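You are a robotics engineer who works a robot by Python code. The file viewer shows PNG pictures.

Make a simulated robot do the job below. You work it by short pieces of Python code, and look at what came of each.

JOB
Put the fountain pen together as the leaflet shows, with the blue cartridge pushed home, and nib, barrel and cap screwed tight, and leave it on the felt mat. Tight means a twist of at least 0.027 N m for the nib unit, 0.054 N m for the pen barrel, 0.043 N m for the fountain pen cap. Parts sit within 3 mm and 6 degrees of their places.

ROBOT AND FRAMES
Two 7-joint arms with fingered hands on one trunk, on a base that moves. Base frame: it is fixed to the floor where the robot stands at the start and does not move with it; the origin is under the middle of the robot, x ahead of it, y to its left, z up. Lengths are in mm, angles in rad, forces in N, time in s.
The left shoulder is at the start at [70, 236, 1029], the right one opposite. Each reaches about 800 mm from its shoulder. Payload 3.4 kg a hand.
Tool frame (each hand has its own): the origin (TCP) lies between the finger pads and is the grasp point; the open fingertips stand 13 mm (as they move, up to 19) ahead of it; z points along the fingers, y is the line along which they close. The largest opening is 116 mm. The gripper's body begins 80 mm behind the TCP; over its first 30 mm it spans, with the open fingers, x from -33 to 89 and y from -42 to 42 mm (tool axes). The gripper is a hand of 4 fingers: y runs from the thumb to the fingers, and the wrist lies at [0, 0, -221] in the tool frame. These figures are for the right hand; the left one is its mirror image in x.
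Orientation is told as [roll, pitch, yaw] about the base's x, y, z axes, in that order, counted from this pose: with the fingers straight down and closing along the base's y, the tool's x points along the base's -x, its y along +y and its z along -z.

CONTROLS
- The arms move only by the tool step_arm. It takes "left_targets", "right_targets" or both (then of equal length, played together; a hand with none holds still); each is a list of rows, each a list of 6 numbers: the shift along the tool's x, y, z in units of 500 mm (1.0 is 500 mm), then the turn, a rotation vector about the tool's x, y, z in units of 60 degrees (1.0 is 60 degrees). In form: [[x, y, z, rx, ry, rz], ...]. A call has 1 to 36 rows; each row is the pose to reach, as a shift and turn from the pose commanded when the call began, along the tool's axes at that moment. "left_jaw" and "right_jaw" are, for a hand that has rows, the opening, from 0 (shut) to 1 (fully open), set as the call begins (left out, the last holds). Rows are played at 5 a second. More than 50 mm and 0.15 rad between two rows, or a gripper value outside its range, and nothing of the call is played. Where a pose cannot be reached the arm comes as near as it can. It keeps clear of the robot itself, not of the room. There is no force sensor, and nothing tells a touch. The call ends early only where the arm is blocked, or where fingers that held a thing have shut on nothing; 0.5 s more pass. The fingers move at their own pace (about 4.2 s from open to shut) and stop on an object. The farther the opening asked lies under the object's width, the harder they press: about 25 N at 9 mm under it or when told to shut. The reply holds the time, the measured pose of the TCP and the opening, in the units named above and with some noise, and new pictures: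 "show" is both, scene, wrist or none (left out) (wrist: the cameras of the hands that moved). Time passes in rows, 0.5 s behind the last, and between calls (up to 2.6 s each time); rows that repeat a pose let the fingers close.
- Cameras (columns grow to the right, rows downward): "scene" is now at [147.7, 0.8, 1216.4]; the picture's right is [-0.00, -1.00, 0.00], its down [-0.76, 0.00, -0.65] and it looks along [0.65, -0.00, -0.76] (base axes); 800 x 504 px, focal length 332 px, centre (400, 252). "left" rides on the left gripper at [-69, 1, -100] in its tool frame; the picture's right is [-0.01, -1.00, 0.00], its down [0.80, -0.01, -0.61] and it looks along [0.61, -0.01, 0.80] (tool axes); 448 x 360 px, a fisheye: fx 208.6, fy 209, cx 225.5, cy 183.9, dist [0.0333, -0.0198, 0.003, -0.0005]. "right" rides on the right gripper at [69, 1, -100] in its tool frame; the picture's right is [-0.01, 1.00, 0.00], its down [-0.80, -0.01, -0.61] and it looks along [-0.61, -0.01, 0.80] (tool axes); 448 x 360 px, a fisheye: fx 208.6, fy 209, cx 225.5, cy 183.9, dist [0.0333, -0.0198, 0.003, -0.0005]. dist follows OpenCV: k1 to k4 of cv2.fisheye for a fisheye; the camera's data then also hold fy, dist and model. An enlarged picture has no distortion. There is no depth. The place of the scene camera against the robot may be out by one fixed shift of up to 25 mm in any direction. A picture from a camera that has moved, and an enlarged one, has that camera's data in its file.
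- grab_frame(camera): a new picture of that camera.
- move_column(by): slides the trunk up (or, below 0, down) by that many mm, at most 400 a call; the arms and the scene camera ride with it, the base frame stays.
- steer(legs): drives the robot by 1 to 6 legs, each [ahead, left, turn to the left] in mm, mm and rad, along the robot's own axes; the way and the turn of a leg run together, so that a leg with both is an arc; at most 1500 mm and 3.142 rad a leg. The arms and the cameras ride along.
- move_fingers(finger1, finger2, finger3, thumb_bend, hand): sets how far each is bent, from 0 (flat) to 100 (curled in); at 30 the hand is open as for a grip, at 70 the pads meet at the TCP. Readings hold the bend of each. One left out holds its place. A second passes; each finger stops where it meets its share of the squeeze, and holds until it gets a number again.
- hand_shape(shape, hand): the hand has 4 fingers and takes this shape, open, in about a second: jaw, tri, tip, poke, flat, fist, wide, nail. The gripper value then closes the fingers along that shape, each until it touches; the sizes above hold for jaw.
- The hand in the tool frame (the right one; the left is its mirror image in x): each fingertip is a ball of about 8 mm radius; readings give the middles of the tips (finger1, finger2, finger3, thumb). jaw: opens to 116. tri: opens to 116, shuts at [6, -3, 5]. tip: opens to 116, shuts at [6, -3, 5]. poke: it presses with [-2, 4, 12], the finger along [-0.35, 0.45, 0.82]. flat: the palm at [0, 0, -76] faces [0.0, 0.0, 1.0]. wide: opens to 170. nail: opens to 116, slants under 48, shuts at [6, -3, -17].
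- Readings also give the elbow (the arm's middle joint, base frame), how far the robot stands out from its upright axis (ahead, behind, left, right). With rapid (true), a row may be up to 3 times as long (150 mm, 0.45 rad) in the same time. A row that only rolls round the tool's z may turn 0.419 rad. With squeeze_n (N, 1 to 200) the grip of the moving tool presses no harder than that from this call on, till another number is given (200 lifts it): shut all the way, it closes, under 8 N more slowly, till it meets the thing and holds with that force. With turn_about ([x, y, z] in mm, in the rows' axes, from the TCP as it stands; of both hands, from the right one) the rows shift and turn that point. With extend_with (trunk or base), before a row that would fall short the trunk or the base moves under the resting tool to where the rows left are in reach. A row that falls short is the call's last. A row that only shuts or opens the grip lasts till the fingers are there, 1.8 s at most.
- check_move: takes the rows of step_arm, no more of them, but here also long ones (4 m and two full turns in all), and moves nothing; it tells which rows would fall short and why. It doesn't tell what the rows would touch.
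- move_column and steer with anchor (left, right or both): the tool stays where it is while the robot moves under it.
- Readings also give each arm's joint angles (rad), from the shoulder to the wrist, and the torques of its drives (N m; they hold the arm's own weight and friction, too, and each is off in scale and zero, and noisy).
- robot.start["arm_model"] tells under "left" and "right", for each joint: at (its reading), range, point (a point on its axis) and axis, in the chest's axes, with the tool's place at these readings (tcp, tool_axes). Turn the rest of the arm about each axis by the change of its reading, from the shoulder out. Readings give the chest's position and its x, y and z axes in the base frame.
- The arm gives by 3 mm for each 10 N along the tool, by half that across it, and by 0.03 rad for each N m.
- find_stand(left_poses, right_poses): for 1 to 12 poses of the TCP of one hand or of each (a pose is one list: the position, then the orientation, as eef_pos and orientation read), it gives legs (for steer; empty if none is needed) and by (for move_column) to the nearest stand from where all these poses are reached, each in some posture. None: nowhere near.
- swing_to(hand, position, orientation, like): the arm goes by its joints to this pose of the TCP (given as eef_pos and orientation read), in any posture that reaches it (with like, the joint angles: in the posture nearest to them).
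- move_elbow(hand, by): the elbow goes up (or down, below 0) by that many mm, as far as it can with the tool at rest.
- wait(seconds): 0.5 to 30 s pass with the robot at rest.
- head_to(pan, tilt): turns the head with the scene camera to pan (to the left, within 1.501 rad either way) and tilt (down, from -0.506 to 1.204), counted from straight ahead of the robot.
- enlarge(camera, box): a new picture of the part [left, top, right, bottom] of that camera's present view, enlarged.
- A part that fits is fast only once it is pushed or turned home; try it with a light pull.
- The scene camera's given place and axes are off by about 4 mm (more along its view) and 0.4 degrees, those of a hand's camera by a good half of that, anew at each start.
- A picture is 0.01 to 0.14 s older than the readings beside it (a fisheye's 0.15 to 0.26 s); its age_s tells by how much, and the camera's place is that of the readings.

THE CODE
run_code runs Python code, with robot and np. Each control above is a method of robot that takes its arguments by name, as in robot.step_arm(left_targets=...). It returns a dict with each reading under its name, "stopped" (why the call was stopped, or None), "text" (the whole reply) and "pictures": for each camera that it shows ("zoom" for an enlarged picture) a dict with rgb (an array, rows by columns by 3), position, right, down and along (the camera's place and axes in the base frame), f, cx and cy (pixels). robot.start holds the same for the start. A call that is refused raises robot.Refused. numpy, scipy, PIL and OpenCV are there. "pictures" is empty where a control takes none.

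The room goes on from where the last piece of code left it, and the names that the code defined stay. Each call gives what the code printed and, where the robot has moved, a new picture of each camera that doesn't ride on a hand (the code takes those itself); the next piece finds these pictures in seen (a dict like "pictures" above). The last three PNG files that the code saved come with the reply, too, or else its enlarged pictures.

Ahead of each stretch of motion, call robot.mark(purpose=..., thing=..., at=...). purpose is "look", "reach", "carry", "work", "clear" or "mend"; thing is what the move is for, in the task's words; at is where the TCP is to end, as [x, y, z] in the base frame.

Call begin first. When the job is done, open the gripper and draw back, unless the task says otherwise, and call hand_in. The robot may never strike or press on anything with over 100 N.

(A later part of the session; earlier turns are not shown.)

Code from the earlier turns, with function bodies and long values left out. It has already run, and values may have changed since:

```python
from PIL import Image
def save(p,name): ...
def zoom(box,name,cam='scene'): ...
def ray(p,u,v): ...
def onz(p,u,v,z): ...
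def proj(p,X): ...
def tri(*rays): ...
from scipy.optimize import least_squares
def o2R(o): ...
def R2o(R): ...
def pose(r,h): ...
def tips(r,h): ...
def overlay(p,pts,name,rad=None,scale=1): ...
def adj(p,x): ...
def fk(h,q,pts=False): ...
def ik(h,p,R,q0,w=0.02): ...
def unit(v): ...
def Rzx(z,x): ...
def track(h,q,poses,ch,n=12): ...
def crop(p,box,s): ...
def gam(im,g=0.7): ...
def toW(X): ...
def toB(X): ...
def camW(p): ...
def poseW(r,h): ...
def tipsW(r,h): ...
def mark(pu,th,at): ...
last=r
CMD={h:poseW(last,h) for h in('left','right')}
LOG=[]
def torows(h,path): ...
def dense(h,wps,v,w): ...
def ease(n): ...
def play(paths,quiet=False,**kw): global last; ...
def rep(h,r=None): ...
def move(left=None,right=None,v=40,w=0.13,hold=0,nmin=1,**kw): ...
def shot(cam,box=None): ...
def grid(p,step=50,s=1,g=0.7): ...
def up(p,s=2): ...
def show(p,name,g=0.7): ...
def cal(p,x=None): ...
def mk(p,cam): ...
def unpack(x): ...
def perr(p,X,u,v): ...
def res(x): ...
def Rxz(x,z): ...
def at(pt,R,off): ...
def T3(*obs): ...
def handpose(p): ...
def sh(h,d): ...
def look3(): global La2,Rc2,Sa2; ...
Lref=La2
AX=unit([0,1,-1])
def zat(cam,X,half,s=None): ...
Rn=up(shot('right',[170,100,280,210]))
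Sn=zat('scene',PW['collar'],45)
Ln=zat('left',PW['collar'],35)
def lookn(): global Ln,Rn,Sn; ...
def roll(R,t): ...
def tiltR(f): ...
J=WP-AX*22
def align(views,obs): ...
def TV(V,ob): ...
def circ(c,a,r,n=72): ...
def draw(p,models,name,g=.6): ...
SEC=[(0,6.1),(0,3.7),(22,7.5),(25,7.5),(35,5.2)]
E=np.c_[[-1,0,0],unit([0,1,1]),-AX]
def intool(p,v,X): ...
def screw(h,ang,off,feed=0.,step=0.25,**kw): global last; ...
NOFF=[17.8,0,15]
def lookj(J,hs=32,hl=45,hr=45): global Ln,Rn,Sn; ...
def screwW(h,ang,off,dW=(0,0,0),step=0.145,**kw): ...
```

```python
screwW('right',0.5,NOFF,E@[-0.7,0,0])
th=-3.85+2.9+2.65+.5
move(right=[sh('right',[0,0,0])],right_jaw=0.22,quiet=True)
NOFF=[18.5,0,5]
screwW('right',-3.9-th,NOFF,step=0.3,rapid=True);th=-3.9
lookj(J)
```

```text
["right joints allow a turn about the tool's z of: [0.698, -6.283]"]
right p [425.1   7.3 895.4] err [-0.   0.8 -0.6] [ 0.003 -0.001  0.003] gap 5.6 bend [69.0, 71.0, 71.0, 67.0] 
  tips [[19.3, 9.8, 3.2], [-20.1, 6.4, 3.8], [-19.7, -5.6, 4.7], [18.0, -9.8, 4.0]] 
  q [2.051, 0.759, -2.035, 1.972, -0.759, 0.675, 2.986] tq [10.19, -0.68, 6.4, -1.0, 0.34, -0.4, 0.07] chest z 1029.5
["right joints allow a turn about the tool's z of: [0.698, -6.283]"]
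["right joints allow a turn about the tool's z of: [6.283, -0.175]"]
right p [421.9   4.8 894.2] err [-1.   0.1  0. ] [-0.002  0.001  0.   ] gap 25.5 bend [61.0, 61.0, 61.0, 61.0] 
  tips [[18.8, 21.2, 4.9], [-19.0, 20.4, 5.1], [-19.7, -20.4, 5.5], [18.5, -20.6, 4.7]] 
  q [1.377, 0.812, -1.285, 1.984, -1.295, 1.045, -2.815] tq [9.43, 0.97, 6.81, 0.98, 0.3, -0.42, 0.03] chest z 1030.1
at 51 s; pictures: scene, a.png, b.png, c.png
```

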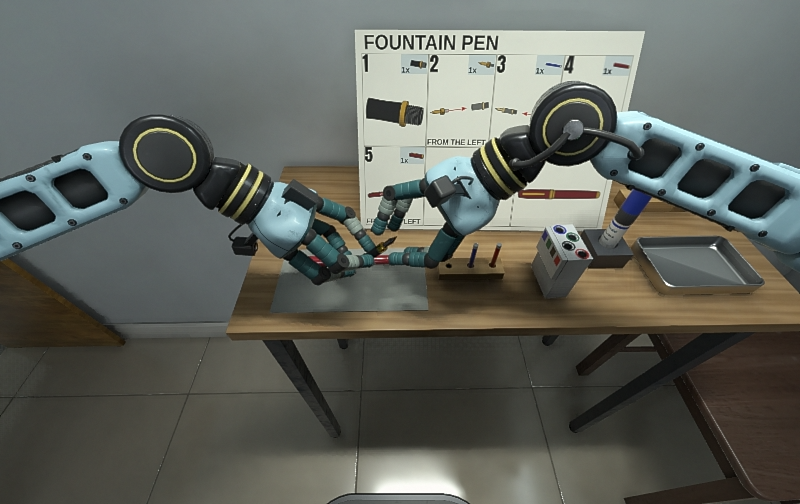

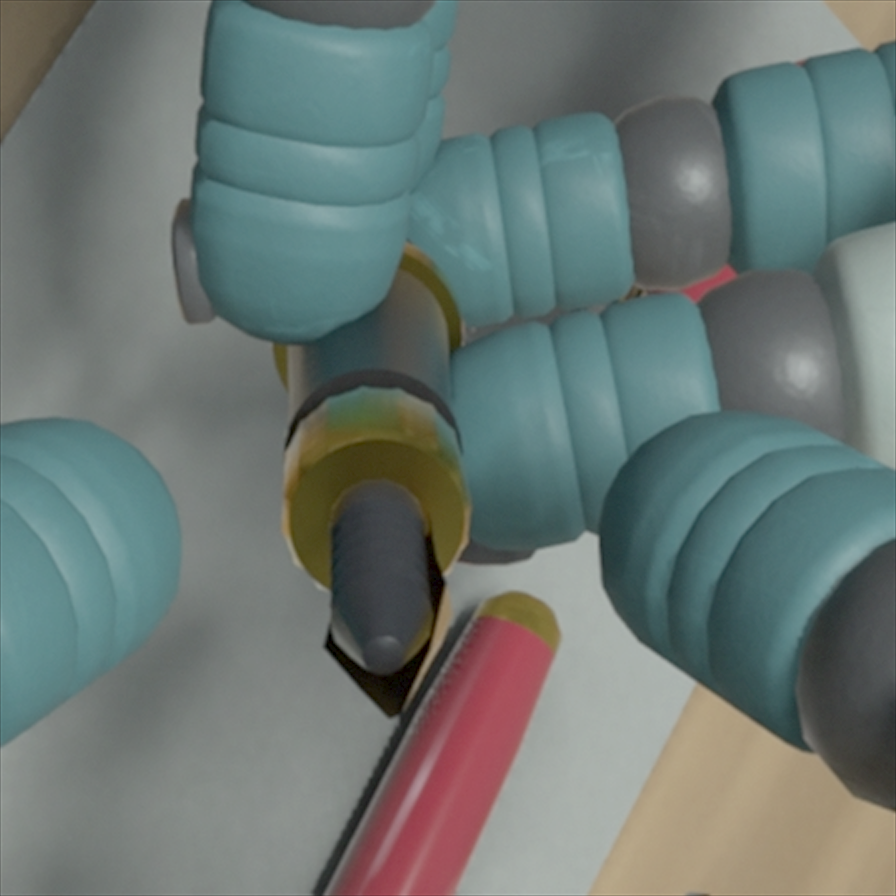

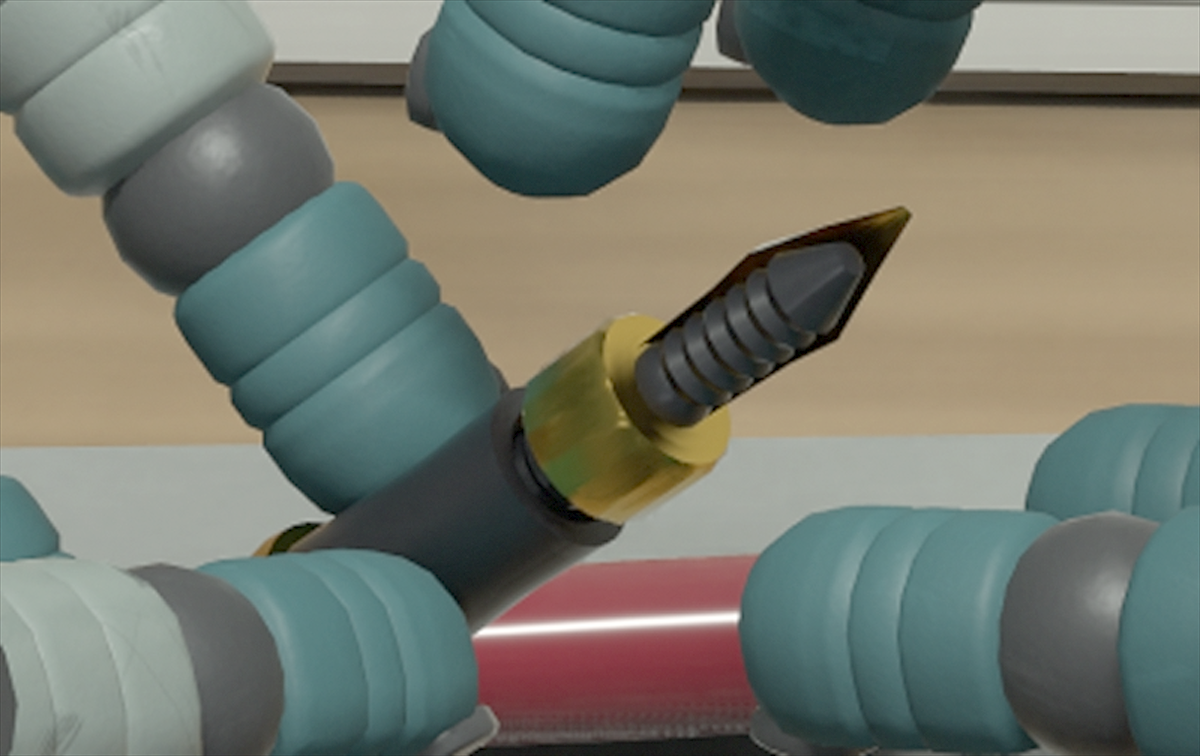

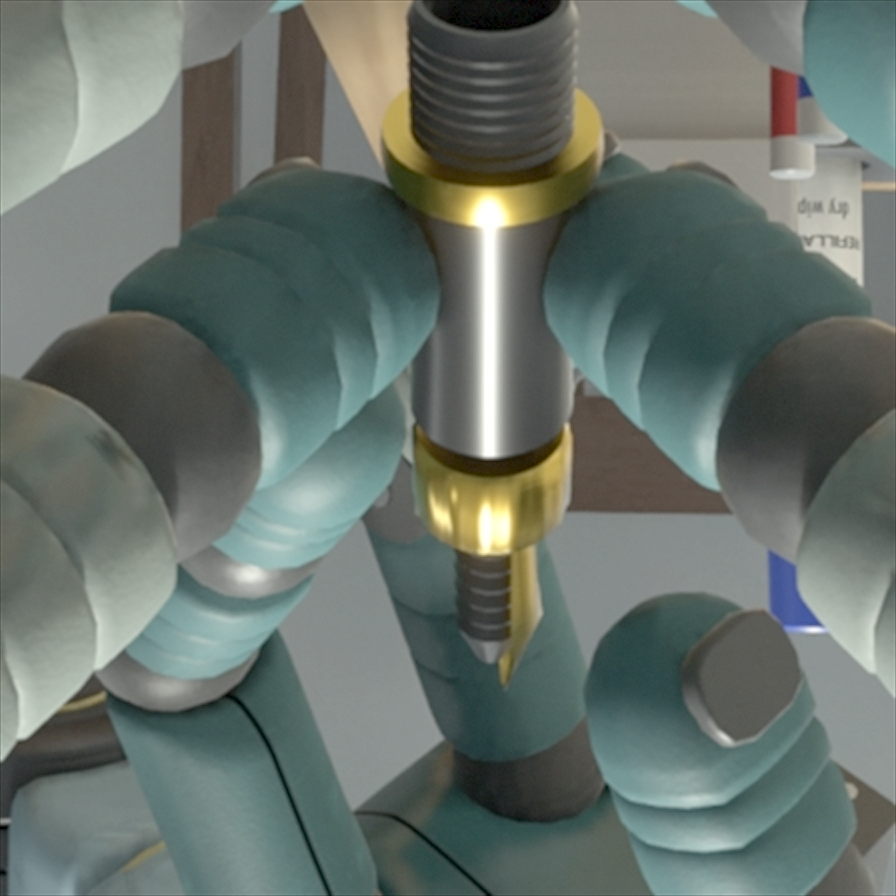

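```python
obs=[[(376,520),(667,390),(492,500)],[(396,716),(909,209),(505,690)]]
V=align([Rn,Sn,Ln],obs)
for ob in obs+[[(373,448),(558,467),(493,407)],[(46,552),(551,75),(318,420)],[(735,546),(865,632),(683,688)]]:
    X,e=TV(V,ob);print(X,e,'R',intool(Rn,V[0],X),'L',intool(Ln,V[2],X))
```

```text
[410.997  20.6   892.924] [0.09 0.07 0.07] R [16.695 -0.811 11.962] L [42.888  0.041  7.853]
[412.387   4.353 909.121] [0.08 0.07 0.06] R [ 15.716   0.127 -10.982] L [65.833 -1.283  7.951]
[410.668  28.172 885.765] [0.22 0.29 0.45] R [17.133 -0.827 22.379] L [32.471  0.34   7.532]
[403.903  17.008 897.335] [15.85 25.24 12.6 ] R [21.992 -5.578  6.314] L [48.528  7.151  7.283]
[415.498  16.973 901.821] [15.91 26.99 12.08] R [16.309  5.001  3.094] L [51.766 -4.437  4.154]
at 51 s; pictures: none, as the robot has not moved
```

```python
def lcmp(name='a'):
    global Lnow
    Lnow=up(shot('left',[170,110,280,220]));Image.fromarray(gam(np.hstack([Lref['rgb'][350:,200:700],Lnow['rgb'][350:,200:700]]),.6)).resize((1500,819),Image.BICUBIC).save(name+'.png')
lcmp()
for ob in [[(46,552),(865,632),(318,420)],[(735,546),(551,75),(683,688)]]:
    X,e=TV(V,ob);print(X,e,'R',intool(Rn,V[0],X),'L',intool(Ln,V[2],X))
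```

```text
[395.913   7.242 886.309] [0.19 0.19 0.35] R [ 16.804 -21.484   7.236] L [47.575 15.15  21.976]
[426.131  28.183 907.043] [1.   0.19 1.16] R [17.441 20.719  7.296] L [ 47.594 -15.091  -7.468]
at 51 s; pictures: a.png
```

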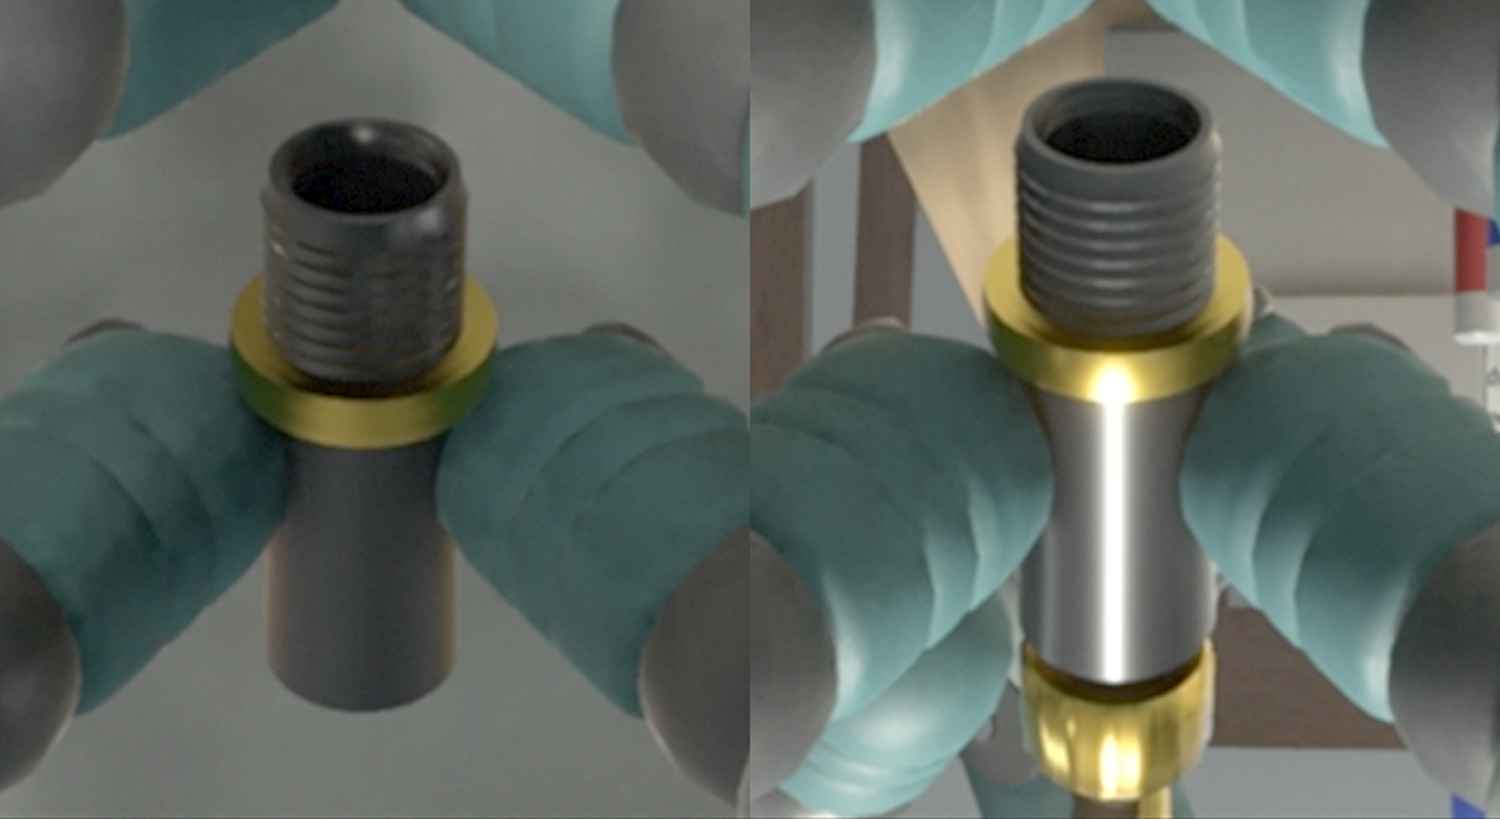

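```python
for ob in [[(300,237),(358,670),(343,268)],[(520,445),(378,402),(640,268)],[(367,325),(330,600),(493,168)]]:
    X,e=TV(V,ob);print(X,e,'L',intool(Ln,V[2],X))
F_,_=TV(V,[(373,448),(558,467),(493,407)]);C_,_=TV(V,obs[0])
Pl,Rl=handpose(Ln);Pl=Pl+V[2]['position']-cal(Ln)['position']
for p,n in zip(V,'abc'):
    draw(p,[(F_,AX,SEC+[(-10,5.8),(-2.6,5.8)]),(Pl+Rl@[19,11,4.5],Pl+Rl@[19,11,4.5]-p['position'],[(0,7.5)]),(Pl+Rl@[19,-11,4.5],Pl+Rl@[19,-11,4.5]-p['position'],[(0,7.5)])],n)
```

```text
[400.294  41.623 876.852] [0.23 0.37 0.42] L [16.636 10.668  4.273]
[422.264  41.345 877.514] [0.66 0.78 1.37] L [ 17.364 -11.301   4.021]
[410.492  44.414 870.478] [0.89 0.54 0.42] L [10.179  0.453  6.798]
at 51 s; pictures: a.png, b.png, c.png
```

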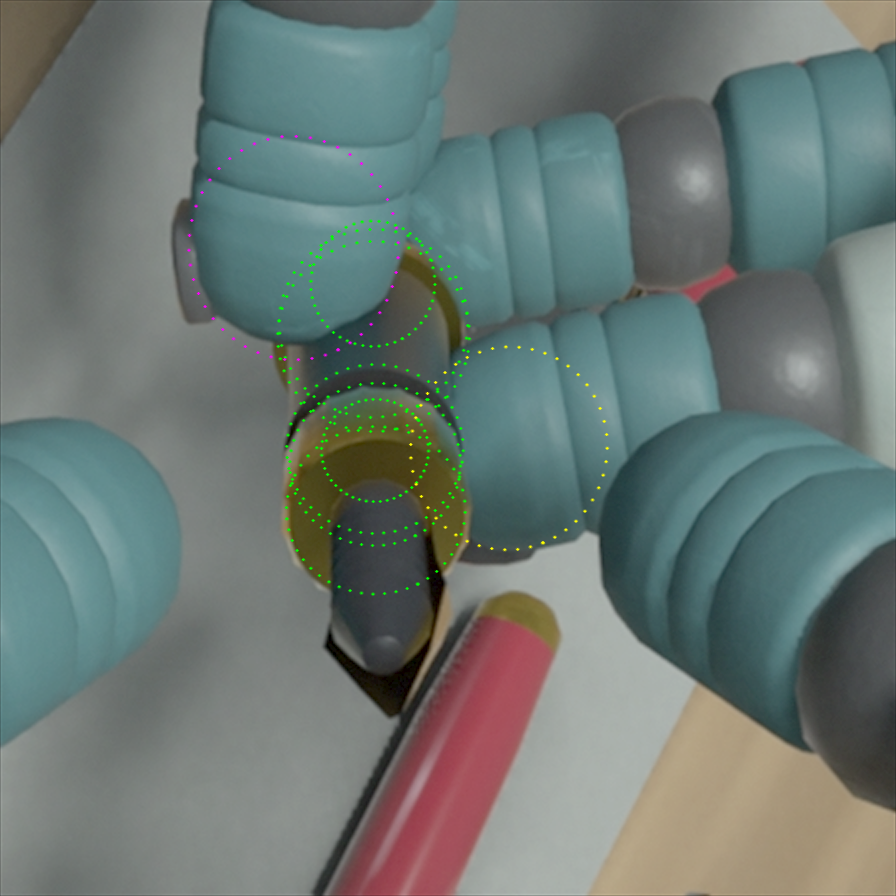

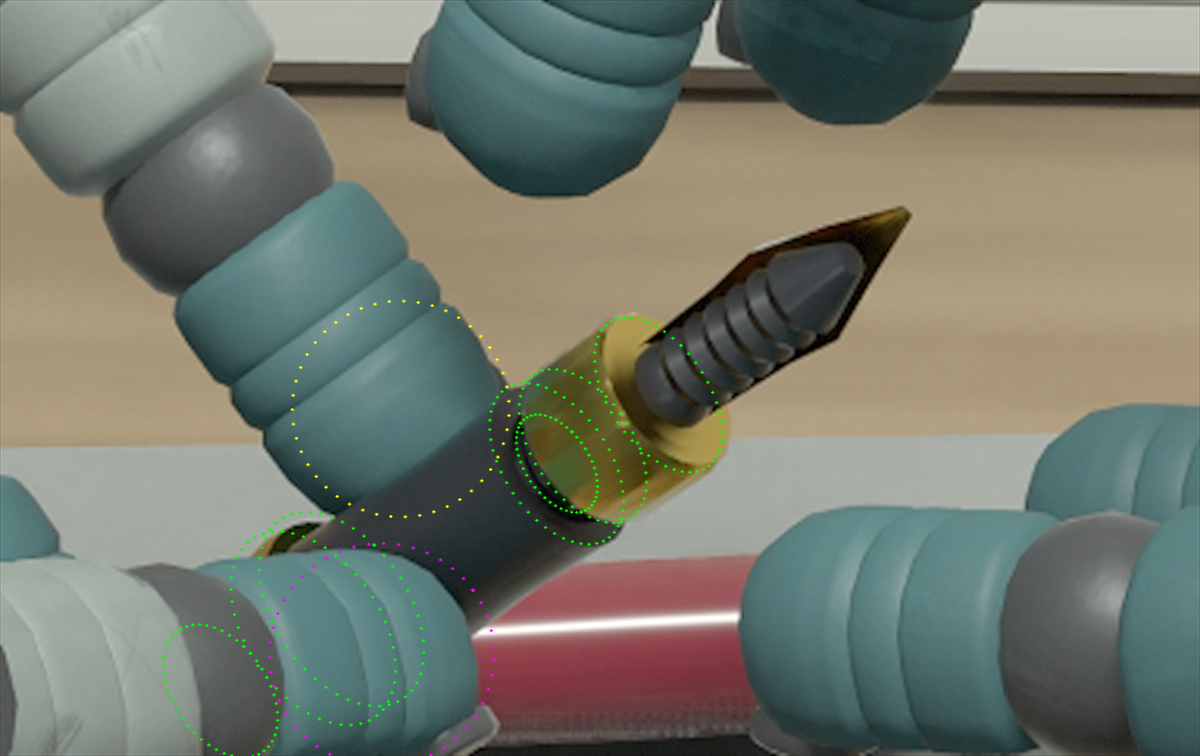

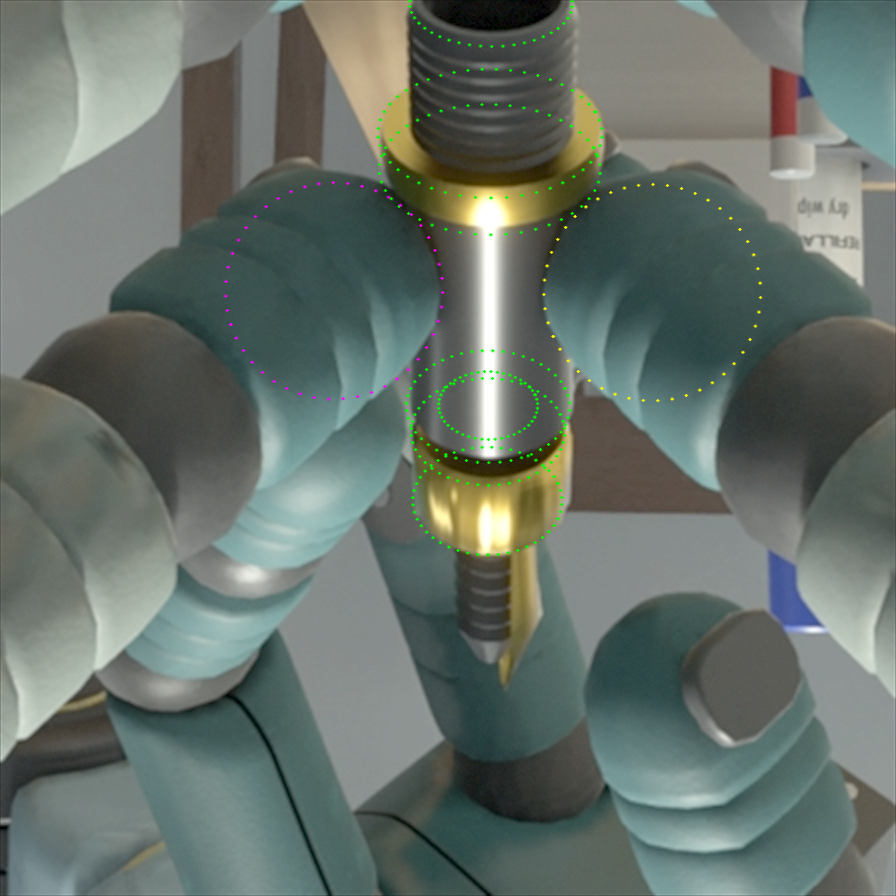

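```python
def sht(h,d): return (CMD[h][0]+CMD[h][1]@np.array(d,float),CMD[h][1])
mark('reach','nib unit',sht('right',[-0.4,-0.4,7.9])[0])
move(right=[sht('right',[-0.4,-0.4,7.9])],v=4,quiet=True)
move(right=[sh('right',[0,0,0])],right_jaw=0.0,squeeze_n=10)
lookj(J)
```

```text
["right joints allow a turn about the tool's z of: [6.283, -0.175]"]
["right joints allow a turn about the tool's z of: [6.283, -0.175]"]
right p [422.7  10.2 888.5] err [-0.1  0.4  0.3] [-0.003  0.002  0.   ] gap 5.0 bend [67.0, 71.0, 71.0, 67.0] 
  tips [[19.1, 12.9, 5.3], [-19.2, 5.8, 3.5], [-18.5, -6.5, 4.6], [18.0, -10.2, 4.8]] 
  q [1.372, 0.796, -1.293, 1.979, -1.312, 1.035, -2.805] tq [9.97, 0.44, 6.66, 0.76, 0.13, -0.52, 0.06] chest z 1030.1
at 54 s; pictures: scene, a.png, b.png, c.png
```

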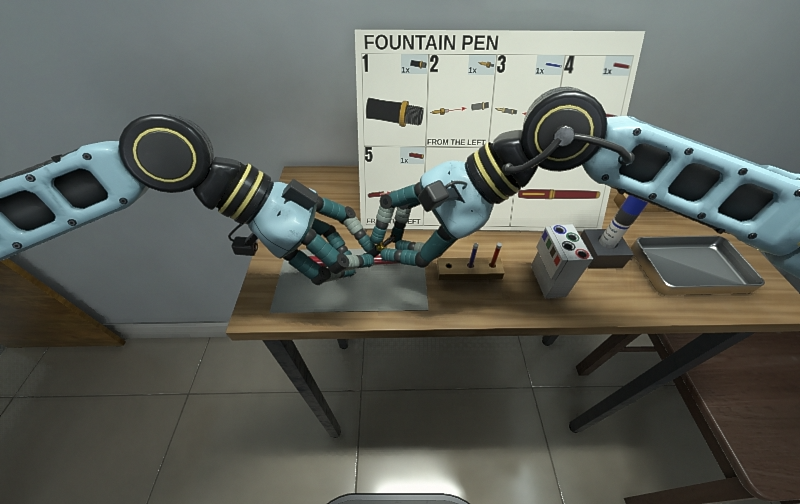

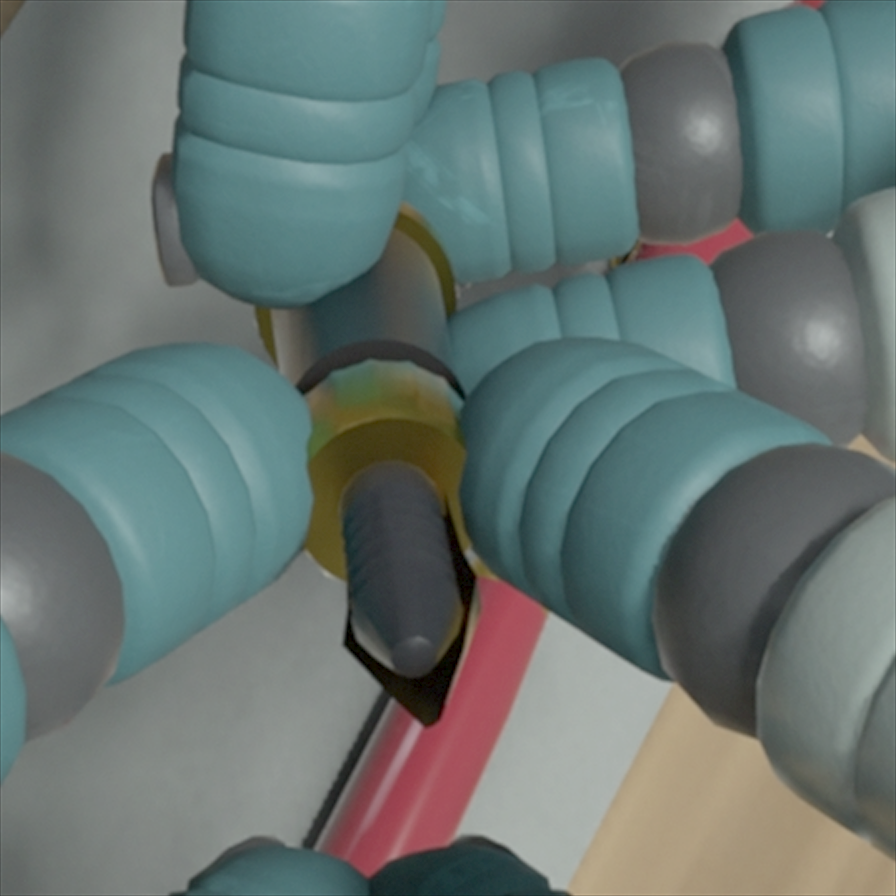

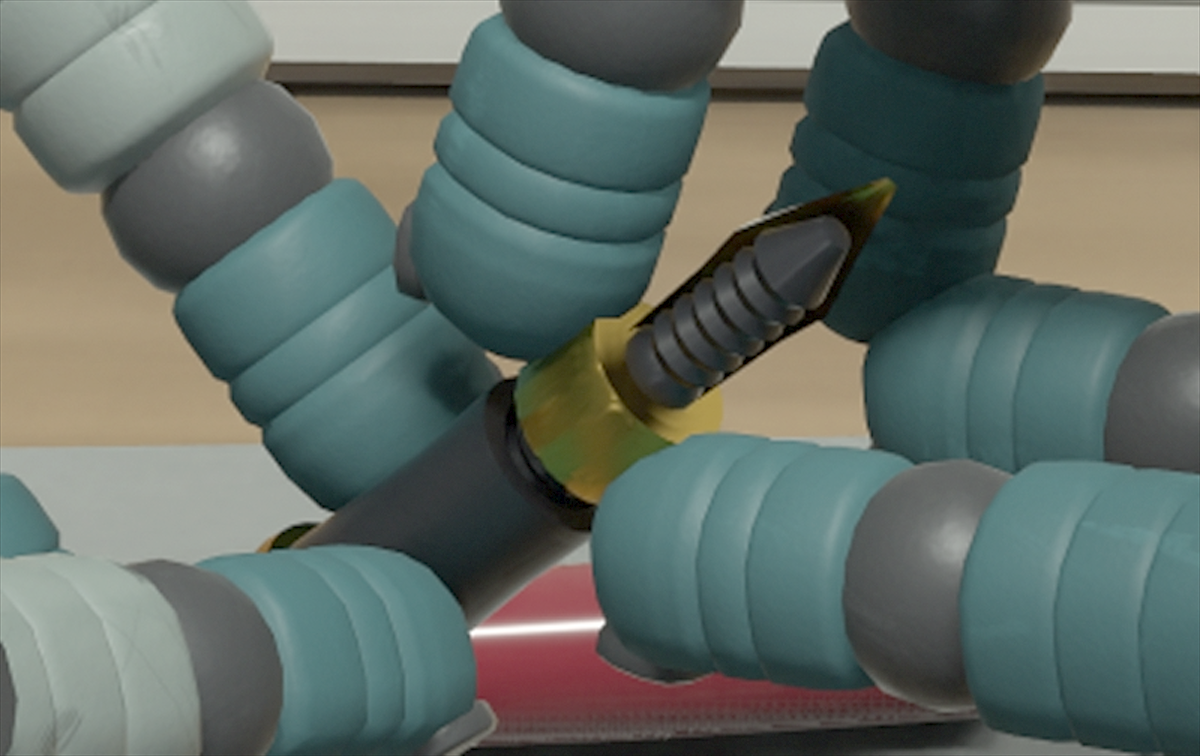

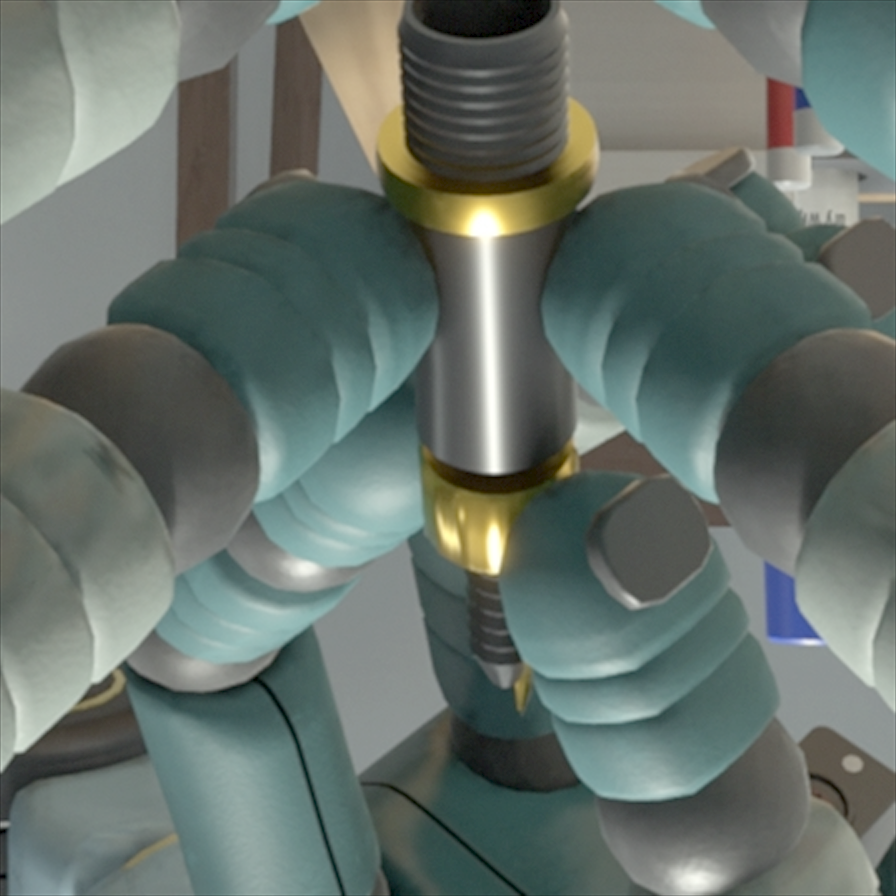

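```python
mark('mend','grip section',sht('left',[0,0,4])[0])
move(left=[sh('left',[0,0,0])],left_jaw=0.18,quiet=True)
move(left=[sht('left',[0,0,4])],v=2)
lookj(J+AX*5,36,50,50);rep('right')
```

```text
["left joints allow a turn about the tool's z of: [0.698, -5.76]"]
["left joints allow a turn about the tool's z of: [0.698, -5.76]"]
left p [410.   52.3 867.9] err [-0.  -1.9  0.6] [0.    0.002 0.004] gap 20.5 bend [63.0, 63.0, 63.0, 63.0] 
  tips [[-18.3, 18.2, 5.4], [18.9, 19.4, 4.7], [19.2, -19.1, 4.9], [-19.2, -17.8, 5.4]] 
  q [1.285, 1.005, -1.26, 2.077, 1.895, -1.031, -2.19] tq [9.59, 0.74, 5.94, 0.21, 0.18, 0.6, 0.03] chest z 1030.1
right p [422.8  10.3 888.5] err [-0.   0.4  0.3] [-0.003  0.002  0.   ] gap 5.5 bend [67.0, 71.0, 71.0, 67.0] 
  tips [[19.1, 12.9, 5.3], [-19.2, 5.8, 3.5], [-18.5, -6.5, 4.6], [18.0, -10.2, 4.8]] 
  q [1.372, 0.796, -1.293, 1.979, -1.312, 1.035, -2.805] tq [10.13, 0.28, 6.67, 1.11, 0.24, -0.45, 0.0] chest z 1030.1
at 56 s; pictures: scene, a.png, b.png, c.png
```

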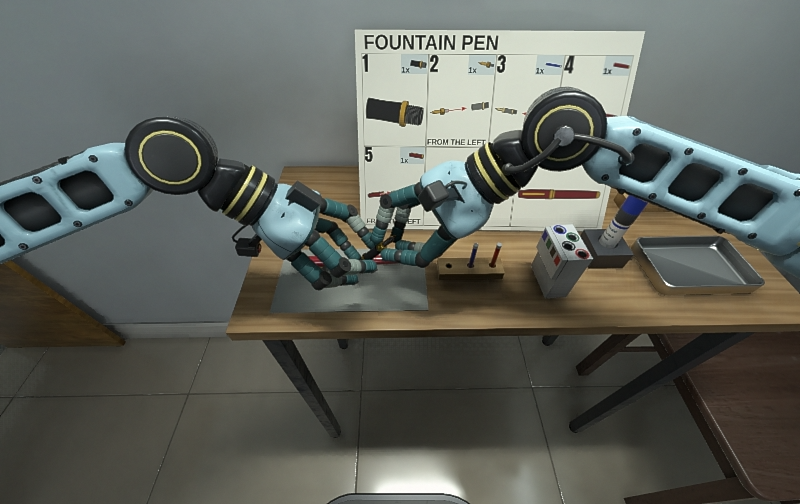

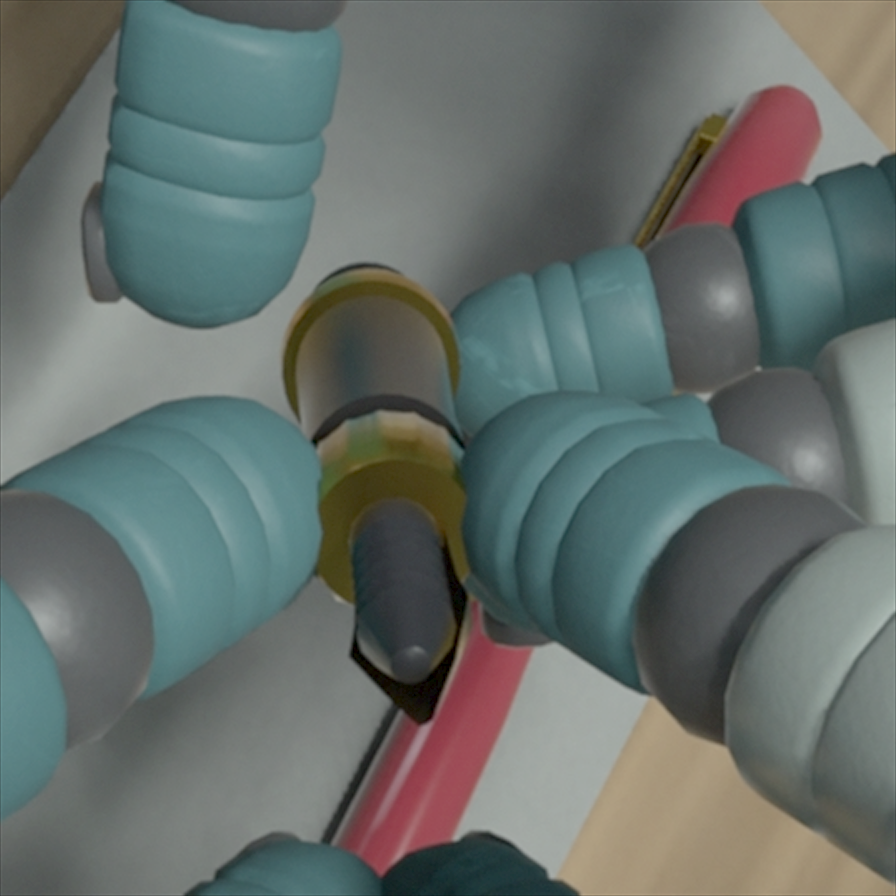

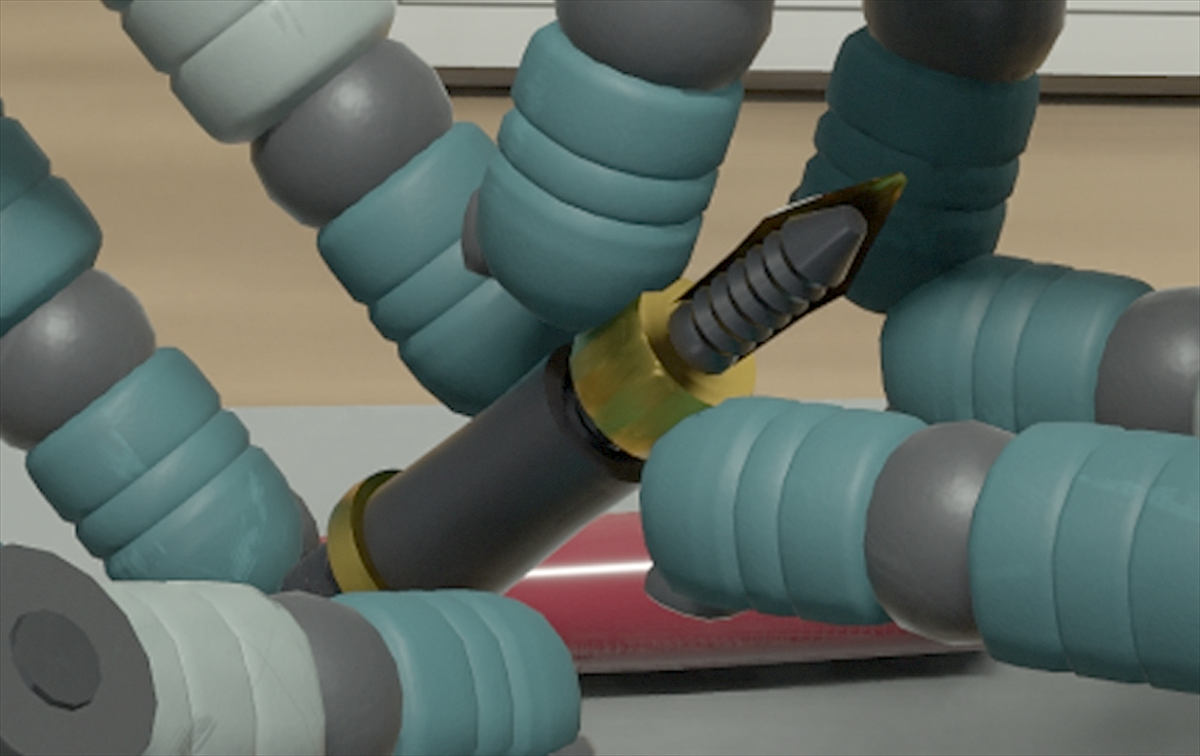

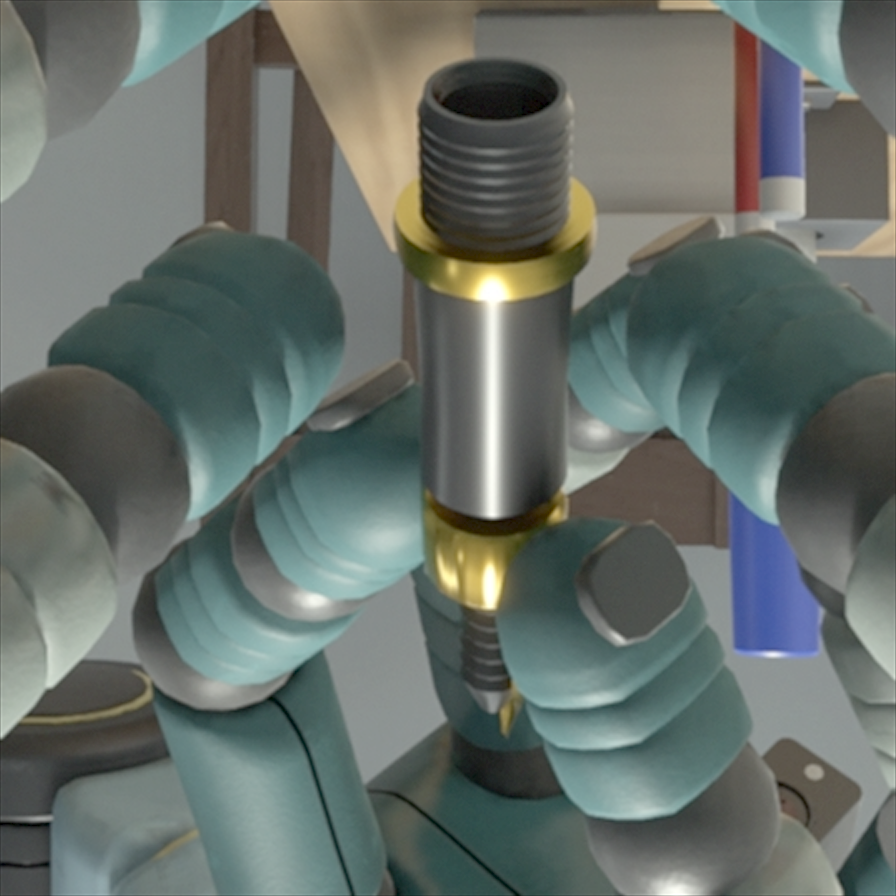

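```python
def fit(views,bodies,points=(),balls=(),sig=1.5,RB=7.6):
    """bodies: list of (c0,a0,[(view,s,r,[uv..]) or (view,'side',r,[uv..])]); points: per-view uv lists; balls: (c0,[(view,[uv..])])"""
    V0=[cal(p) for p in views];nv=len(V0)
    P0=[TV(V0,ob)[0] for ob in points]
    x0=np.concatenate([np.zeros(3*nv)]+[np.r_[c,unit(a)] for c,a,_ in bodies]+[np.array(p,float) for p in P0]+[np.array(c,float) for c,_ in balls])
    def un(x):
        V=[dict(v,position=v['position']+x[3*i:3*i+3]) for i,v in enumerate(V0)];k=3*nv
        Bd=[(x[k+6*i:k+6*i+3],x[k+6*i+3:k+6*i+6]) for i in range(len(bodies))];k+=6*len(bodies)
        Q=x[k:].reshape(-1,3);return V,Bd,Q[:len(points)],Q[len(points):]
    def f(x):
        V,Bd,P,Bl=un(x);e=[]
        for (c,a),(_,_,ob) in zip(Bd,bodies):
            au=unit(a)
            for i,s_,r_,uvs in ob:
                if isinstance(s_,str):
                    for uv in uvs:
                        o,d=ray(V[i],*uv);e.append(abs((c-o)@unit(np.cross(d,au)))-r_)
                    continue
                cc=c+au*s_;sc=((cc-V[i]['position'])@V[i]['along'])/V[i]['f']
                if r_==0: e+=list((proj(V[i],cc)-uvs[0])*sc);continue
                q=proj(V[i],circ(cc,au,r_,91));dq=q[1:]-q[:-1]
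                for uv in uvs:
                    w=np.array(uv)-q[:-1];t=np.clip((w*dq).sum(1)/(dq*dq).sum(1),0,1);dd=w-dq*t[:,None];j=np.argmin((dd*dd).sum(1))
                    e.append(np.linalg.norm(dd[j])*np.sign(dd[j]@(q[j]-q.mean(0)))*sc)
        for X,ob in zip(P,points):
            for i,uv in enumerate(ob):
                if uv is not None: e+=list(perr(V[i],X,*uv))
        for X,(_,ob) in zip(Bl,balls):
            for i,uvs in ob:
                for uv in uvs: o,d=ray(V[i],*uv);e.append(.5*(np.linalg.norm(np.cross(X-o,d))-RB))
        return np.r_[np.array(e)/.15,x[:3*nv]/sig,[(np.linalg.norm(a)-1)*100 for c,a in Bd],(x-x0)[3*nv:]*.01]
    s=least_squares(f,x0,loss='soft_l1',x_scale='jac');n=len(s.fun)-len(x0)-len(bodies)
    print('rms mm',(np.sqrt(np.mean(s.fun[:n]**2))*.15).round(3),'max',(np.abs(s.fun[:n]).max()*.15).round(2),'at',np.abs(s.fun[:n]).argmax(),'cam shifts',s.x[:3*nv].round(1))
    V,Bd,P,Bl=un(s.x);return V,[(c,unit(a)) for c,a in Bd],P,Bl
ob=[(0,22,7.4,[(283,362),(459,360),(370,276)]),(0,0,6.05,[(381,395),(316,430),(450,420)]),(0,-10,5.9,[(392,460),(318,550),(345,598)]),
(1,22,7.4,[(351,510),(385,470),(385,588)]),(1,25,7.4,[(328,530),(345,590)]),(1,0,6.05,[(546,385),(560,348),(632,481),(575,447)]),(1,-10,5.9,[(637,318),(755,378),(680,279),(672,378)]),
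(2,25,7.4,[(394,222),(597,222),(495,264)]),(2,22,7.4,[(495,301)]),(2,0,6.05,[(494,521),(423,470),(567,470)]),(2,-10,5.9,[(488,610),(424,560)]),(2,35,0,[(495,90.5)])]
lp=CMD['left'][0];lR=CMD['left'][1]
V,Bd,P,Bl=fit([Rn,Sn,Ln],[(F_,AX,ob)],[[(425,723),(904,174),(506,738)]],[(lp+lR@[19,19,5],[(0,[(104,225),(205,327),(295,280)]),(1,[(581,700),(545,620)]),(2,[(345,330),(260,234),(318,262)])]),(lp+lR@[19,-19,5],[(2,[(628,335),(715,237),(655,268)]),(1,[(460,413),(420,385)])])])
c_,a_=Bd[0];print('axis in L',a_@lR,'in R',a_@CMD['right'][1],'face rel tips',(c_-Bl.mean(0))@lR,'s15.5',(c_+15.5*a_-Bl.mean(0))@lR,(Bl-lp)@lR)
for p,n in zip(V,'abc'): draw(p,[(c_,a_,SEC+[(-10,5.9),(-2.6,5.9)])]+[(b_,b_-p['position'],[(0,7.6)]) for b_ in Bl],n)
```

```text
rms mm 0.197 max 0.62 at 6 cam shifts [ 2.6 -0.3 -0.   0.   0.3 -0.2 -2.8  0.   0.2]
axis in L [-0.999  0.015  0.047] in R [-0.024 -0.043  0.999] face rel tips [14.226 -0.673  0.291] s15.5 [-1.255 -0.44   1.017] [[ 18.845  18.389   3.985]
 [ 18.703 -18.154   4.119]]
at 56 s; pictures: a.png, b.png, c.png
```

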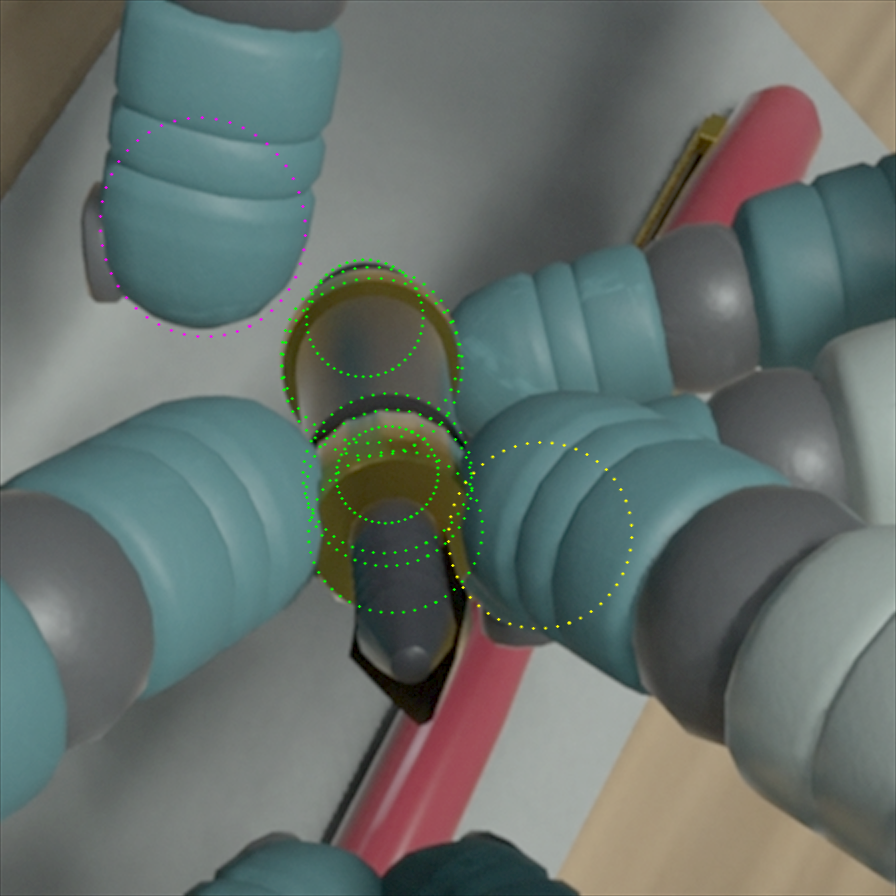

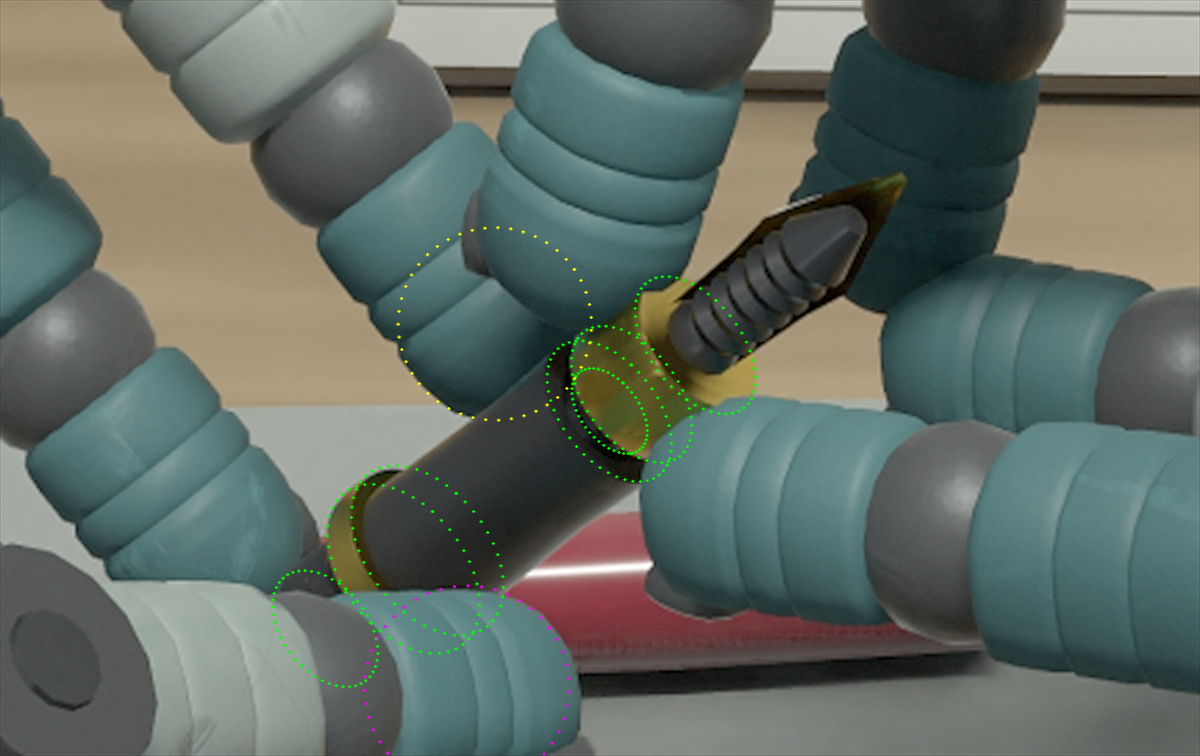

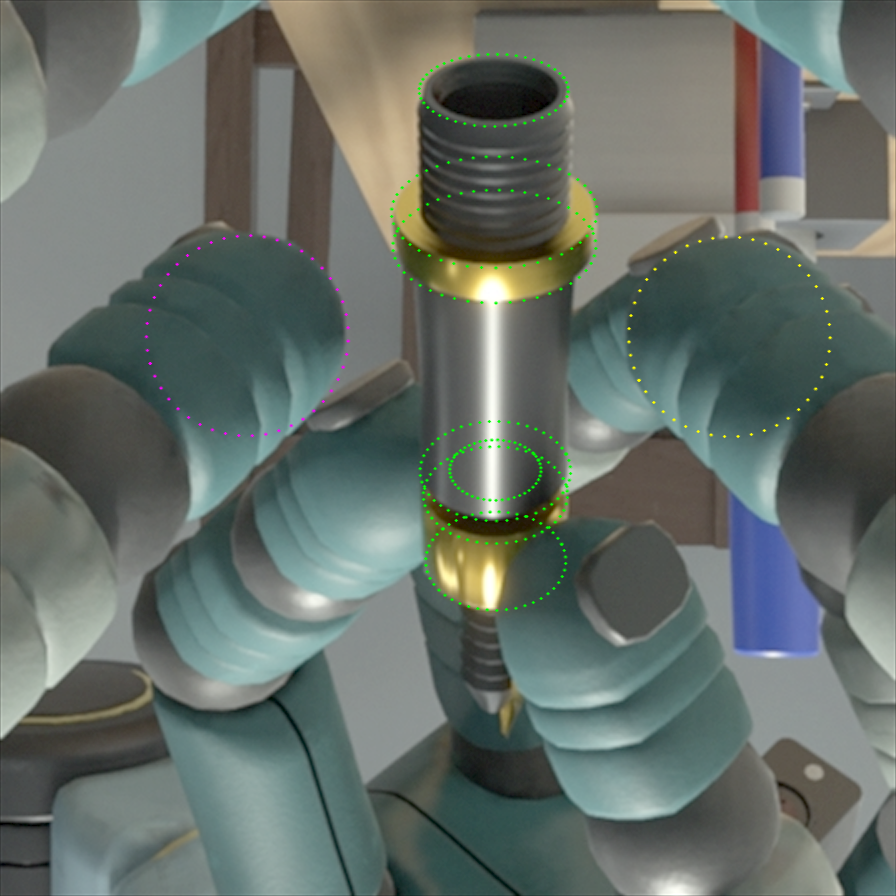

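```python
print(intool(Rn,V[0],c_-6*a_))
_,_,_,Br=fit([Rn,Sn,Ln],[(c_,a_,ob)],[[(425,723),(904,174),(506,738)]],[(c_-6*a_+CMD['right'][1]@[0,-12,0],[(0,[(215,396),(285,420),(321,500)]),(1,[(640,497),(670,428)])]),(c_-6*a_+CMD['right'][1]@[0,12,0],[(0,[(570,391),(495,420),(462,490)]),(1,[(478,225),(520,303),(580,333)]),(2,[(497,610),(515,555),(575,519)])])])
print('collar rel right tips',(c_-6*a_-Br.mean(0))@CMD['right'][1])
move(left=[sht('left',[-1.5,-0.4,1.8])],hold=2,left_jaw=0.0,squeeze_n=18)
lookj(J+AX*5,36,50,50);lcmp()
```

```text
[17.331  0.655  7.212]
rms mm 0.188 max 0.58 at 6 cam shifts [ 2.4 -0.3 -0.2  0.1  0.1 -0.3 -3.1  0.2  0.5]
collar rel right tips [-0.959  0.178  1.225]
["left joints allow a turn about the tool's z of: [0.698, -5.76]"]
left p [410.5  53.3 866.9] err [ 0.1 -0.7  2. ] [0.    0.002 0.004] gap 1.7 bend [71.0, 67.0, 68.0, 71.0] 
  tips [[-19.5, 4.9, 3.6], [18.8, 11.8, 3.4], [18.5, -11.1, 5.4], [-19.2, -6.1, 4.1]] 
  q [1.279, 1.005, -1.262, 2.073, 1.894, -1.03, -2.196] tq [9.66, 1.03, 5.88, 0.23, 0.2, 0.46, 0.04] chest z 1030.1
at 57 s; pictures: scene, b.png, c.png, a.png
```

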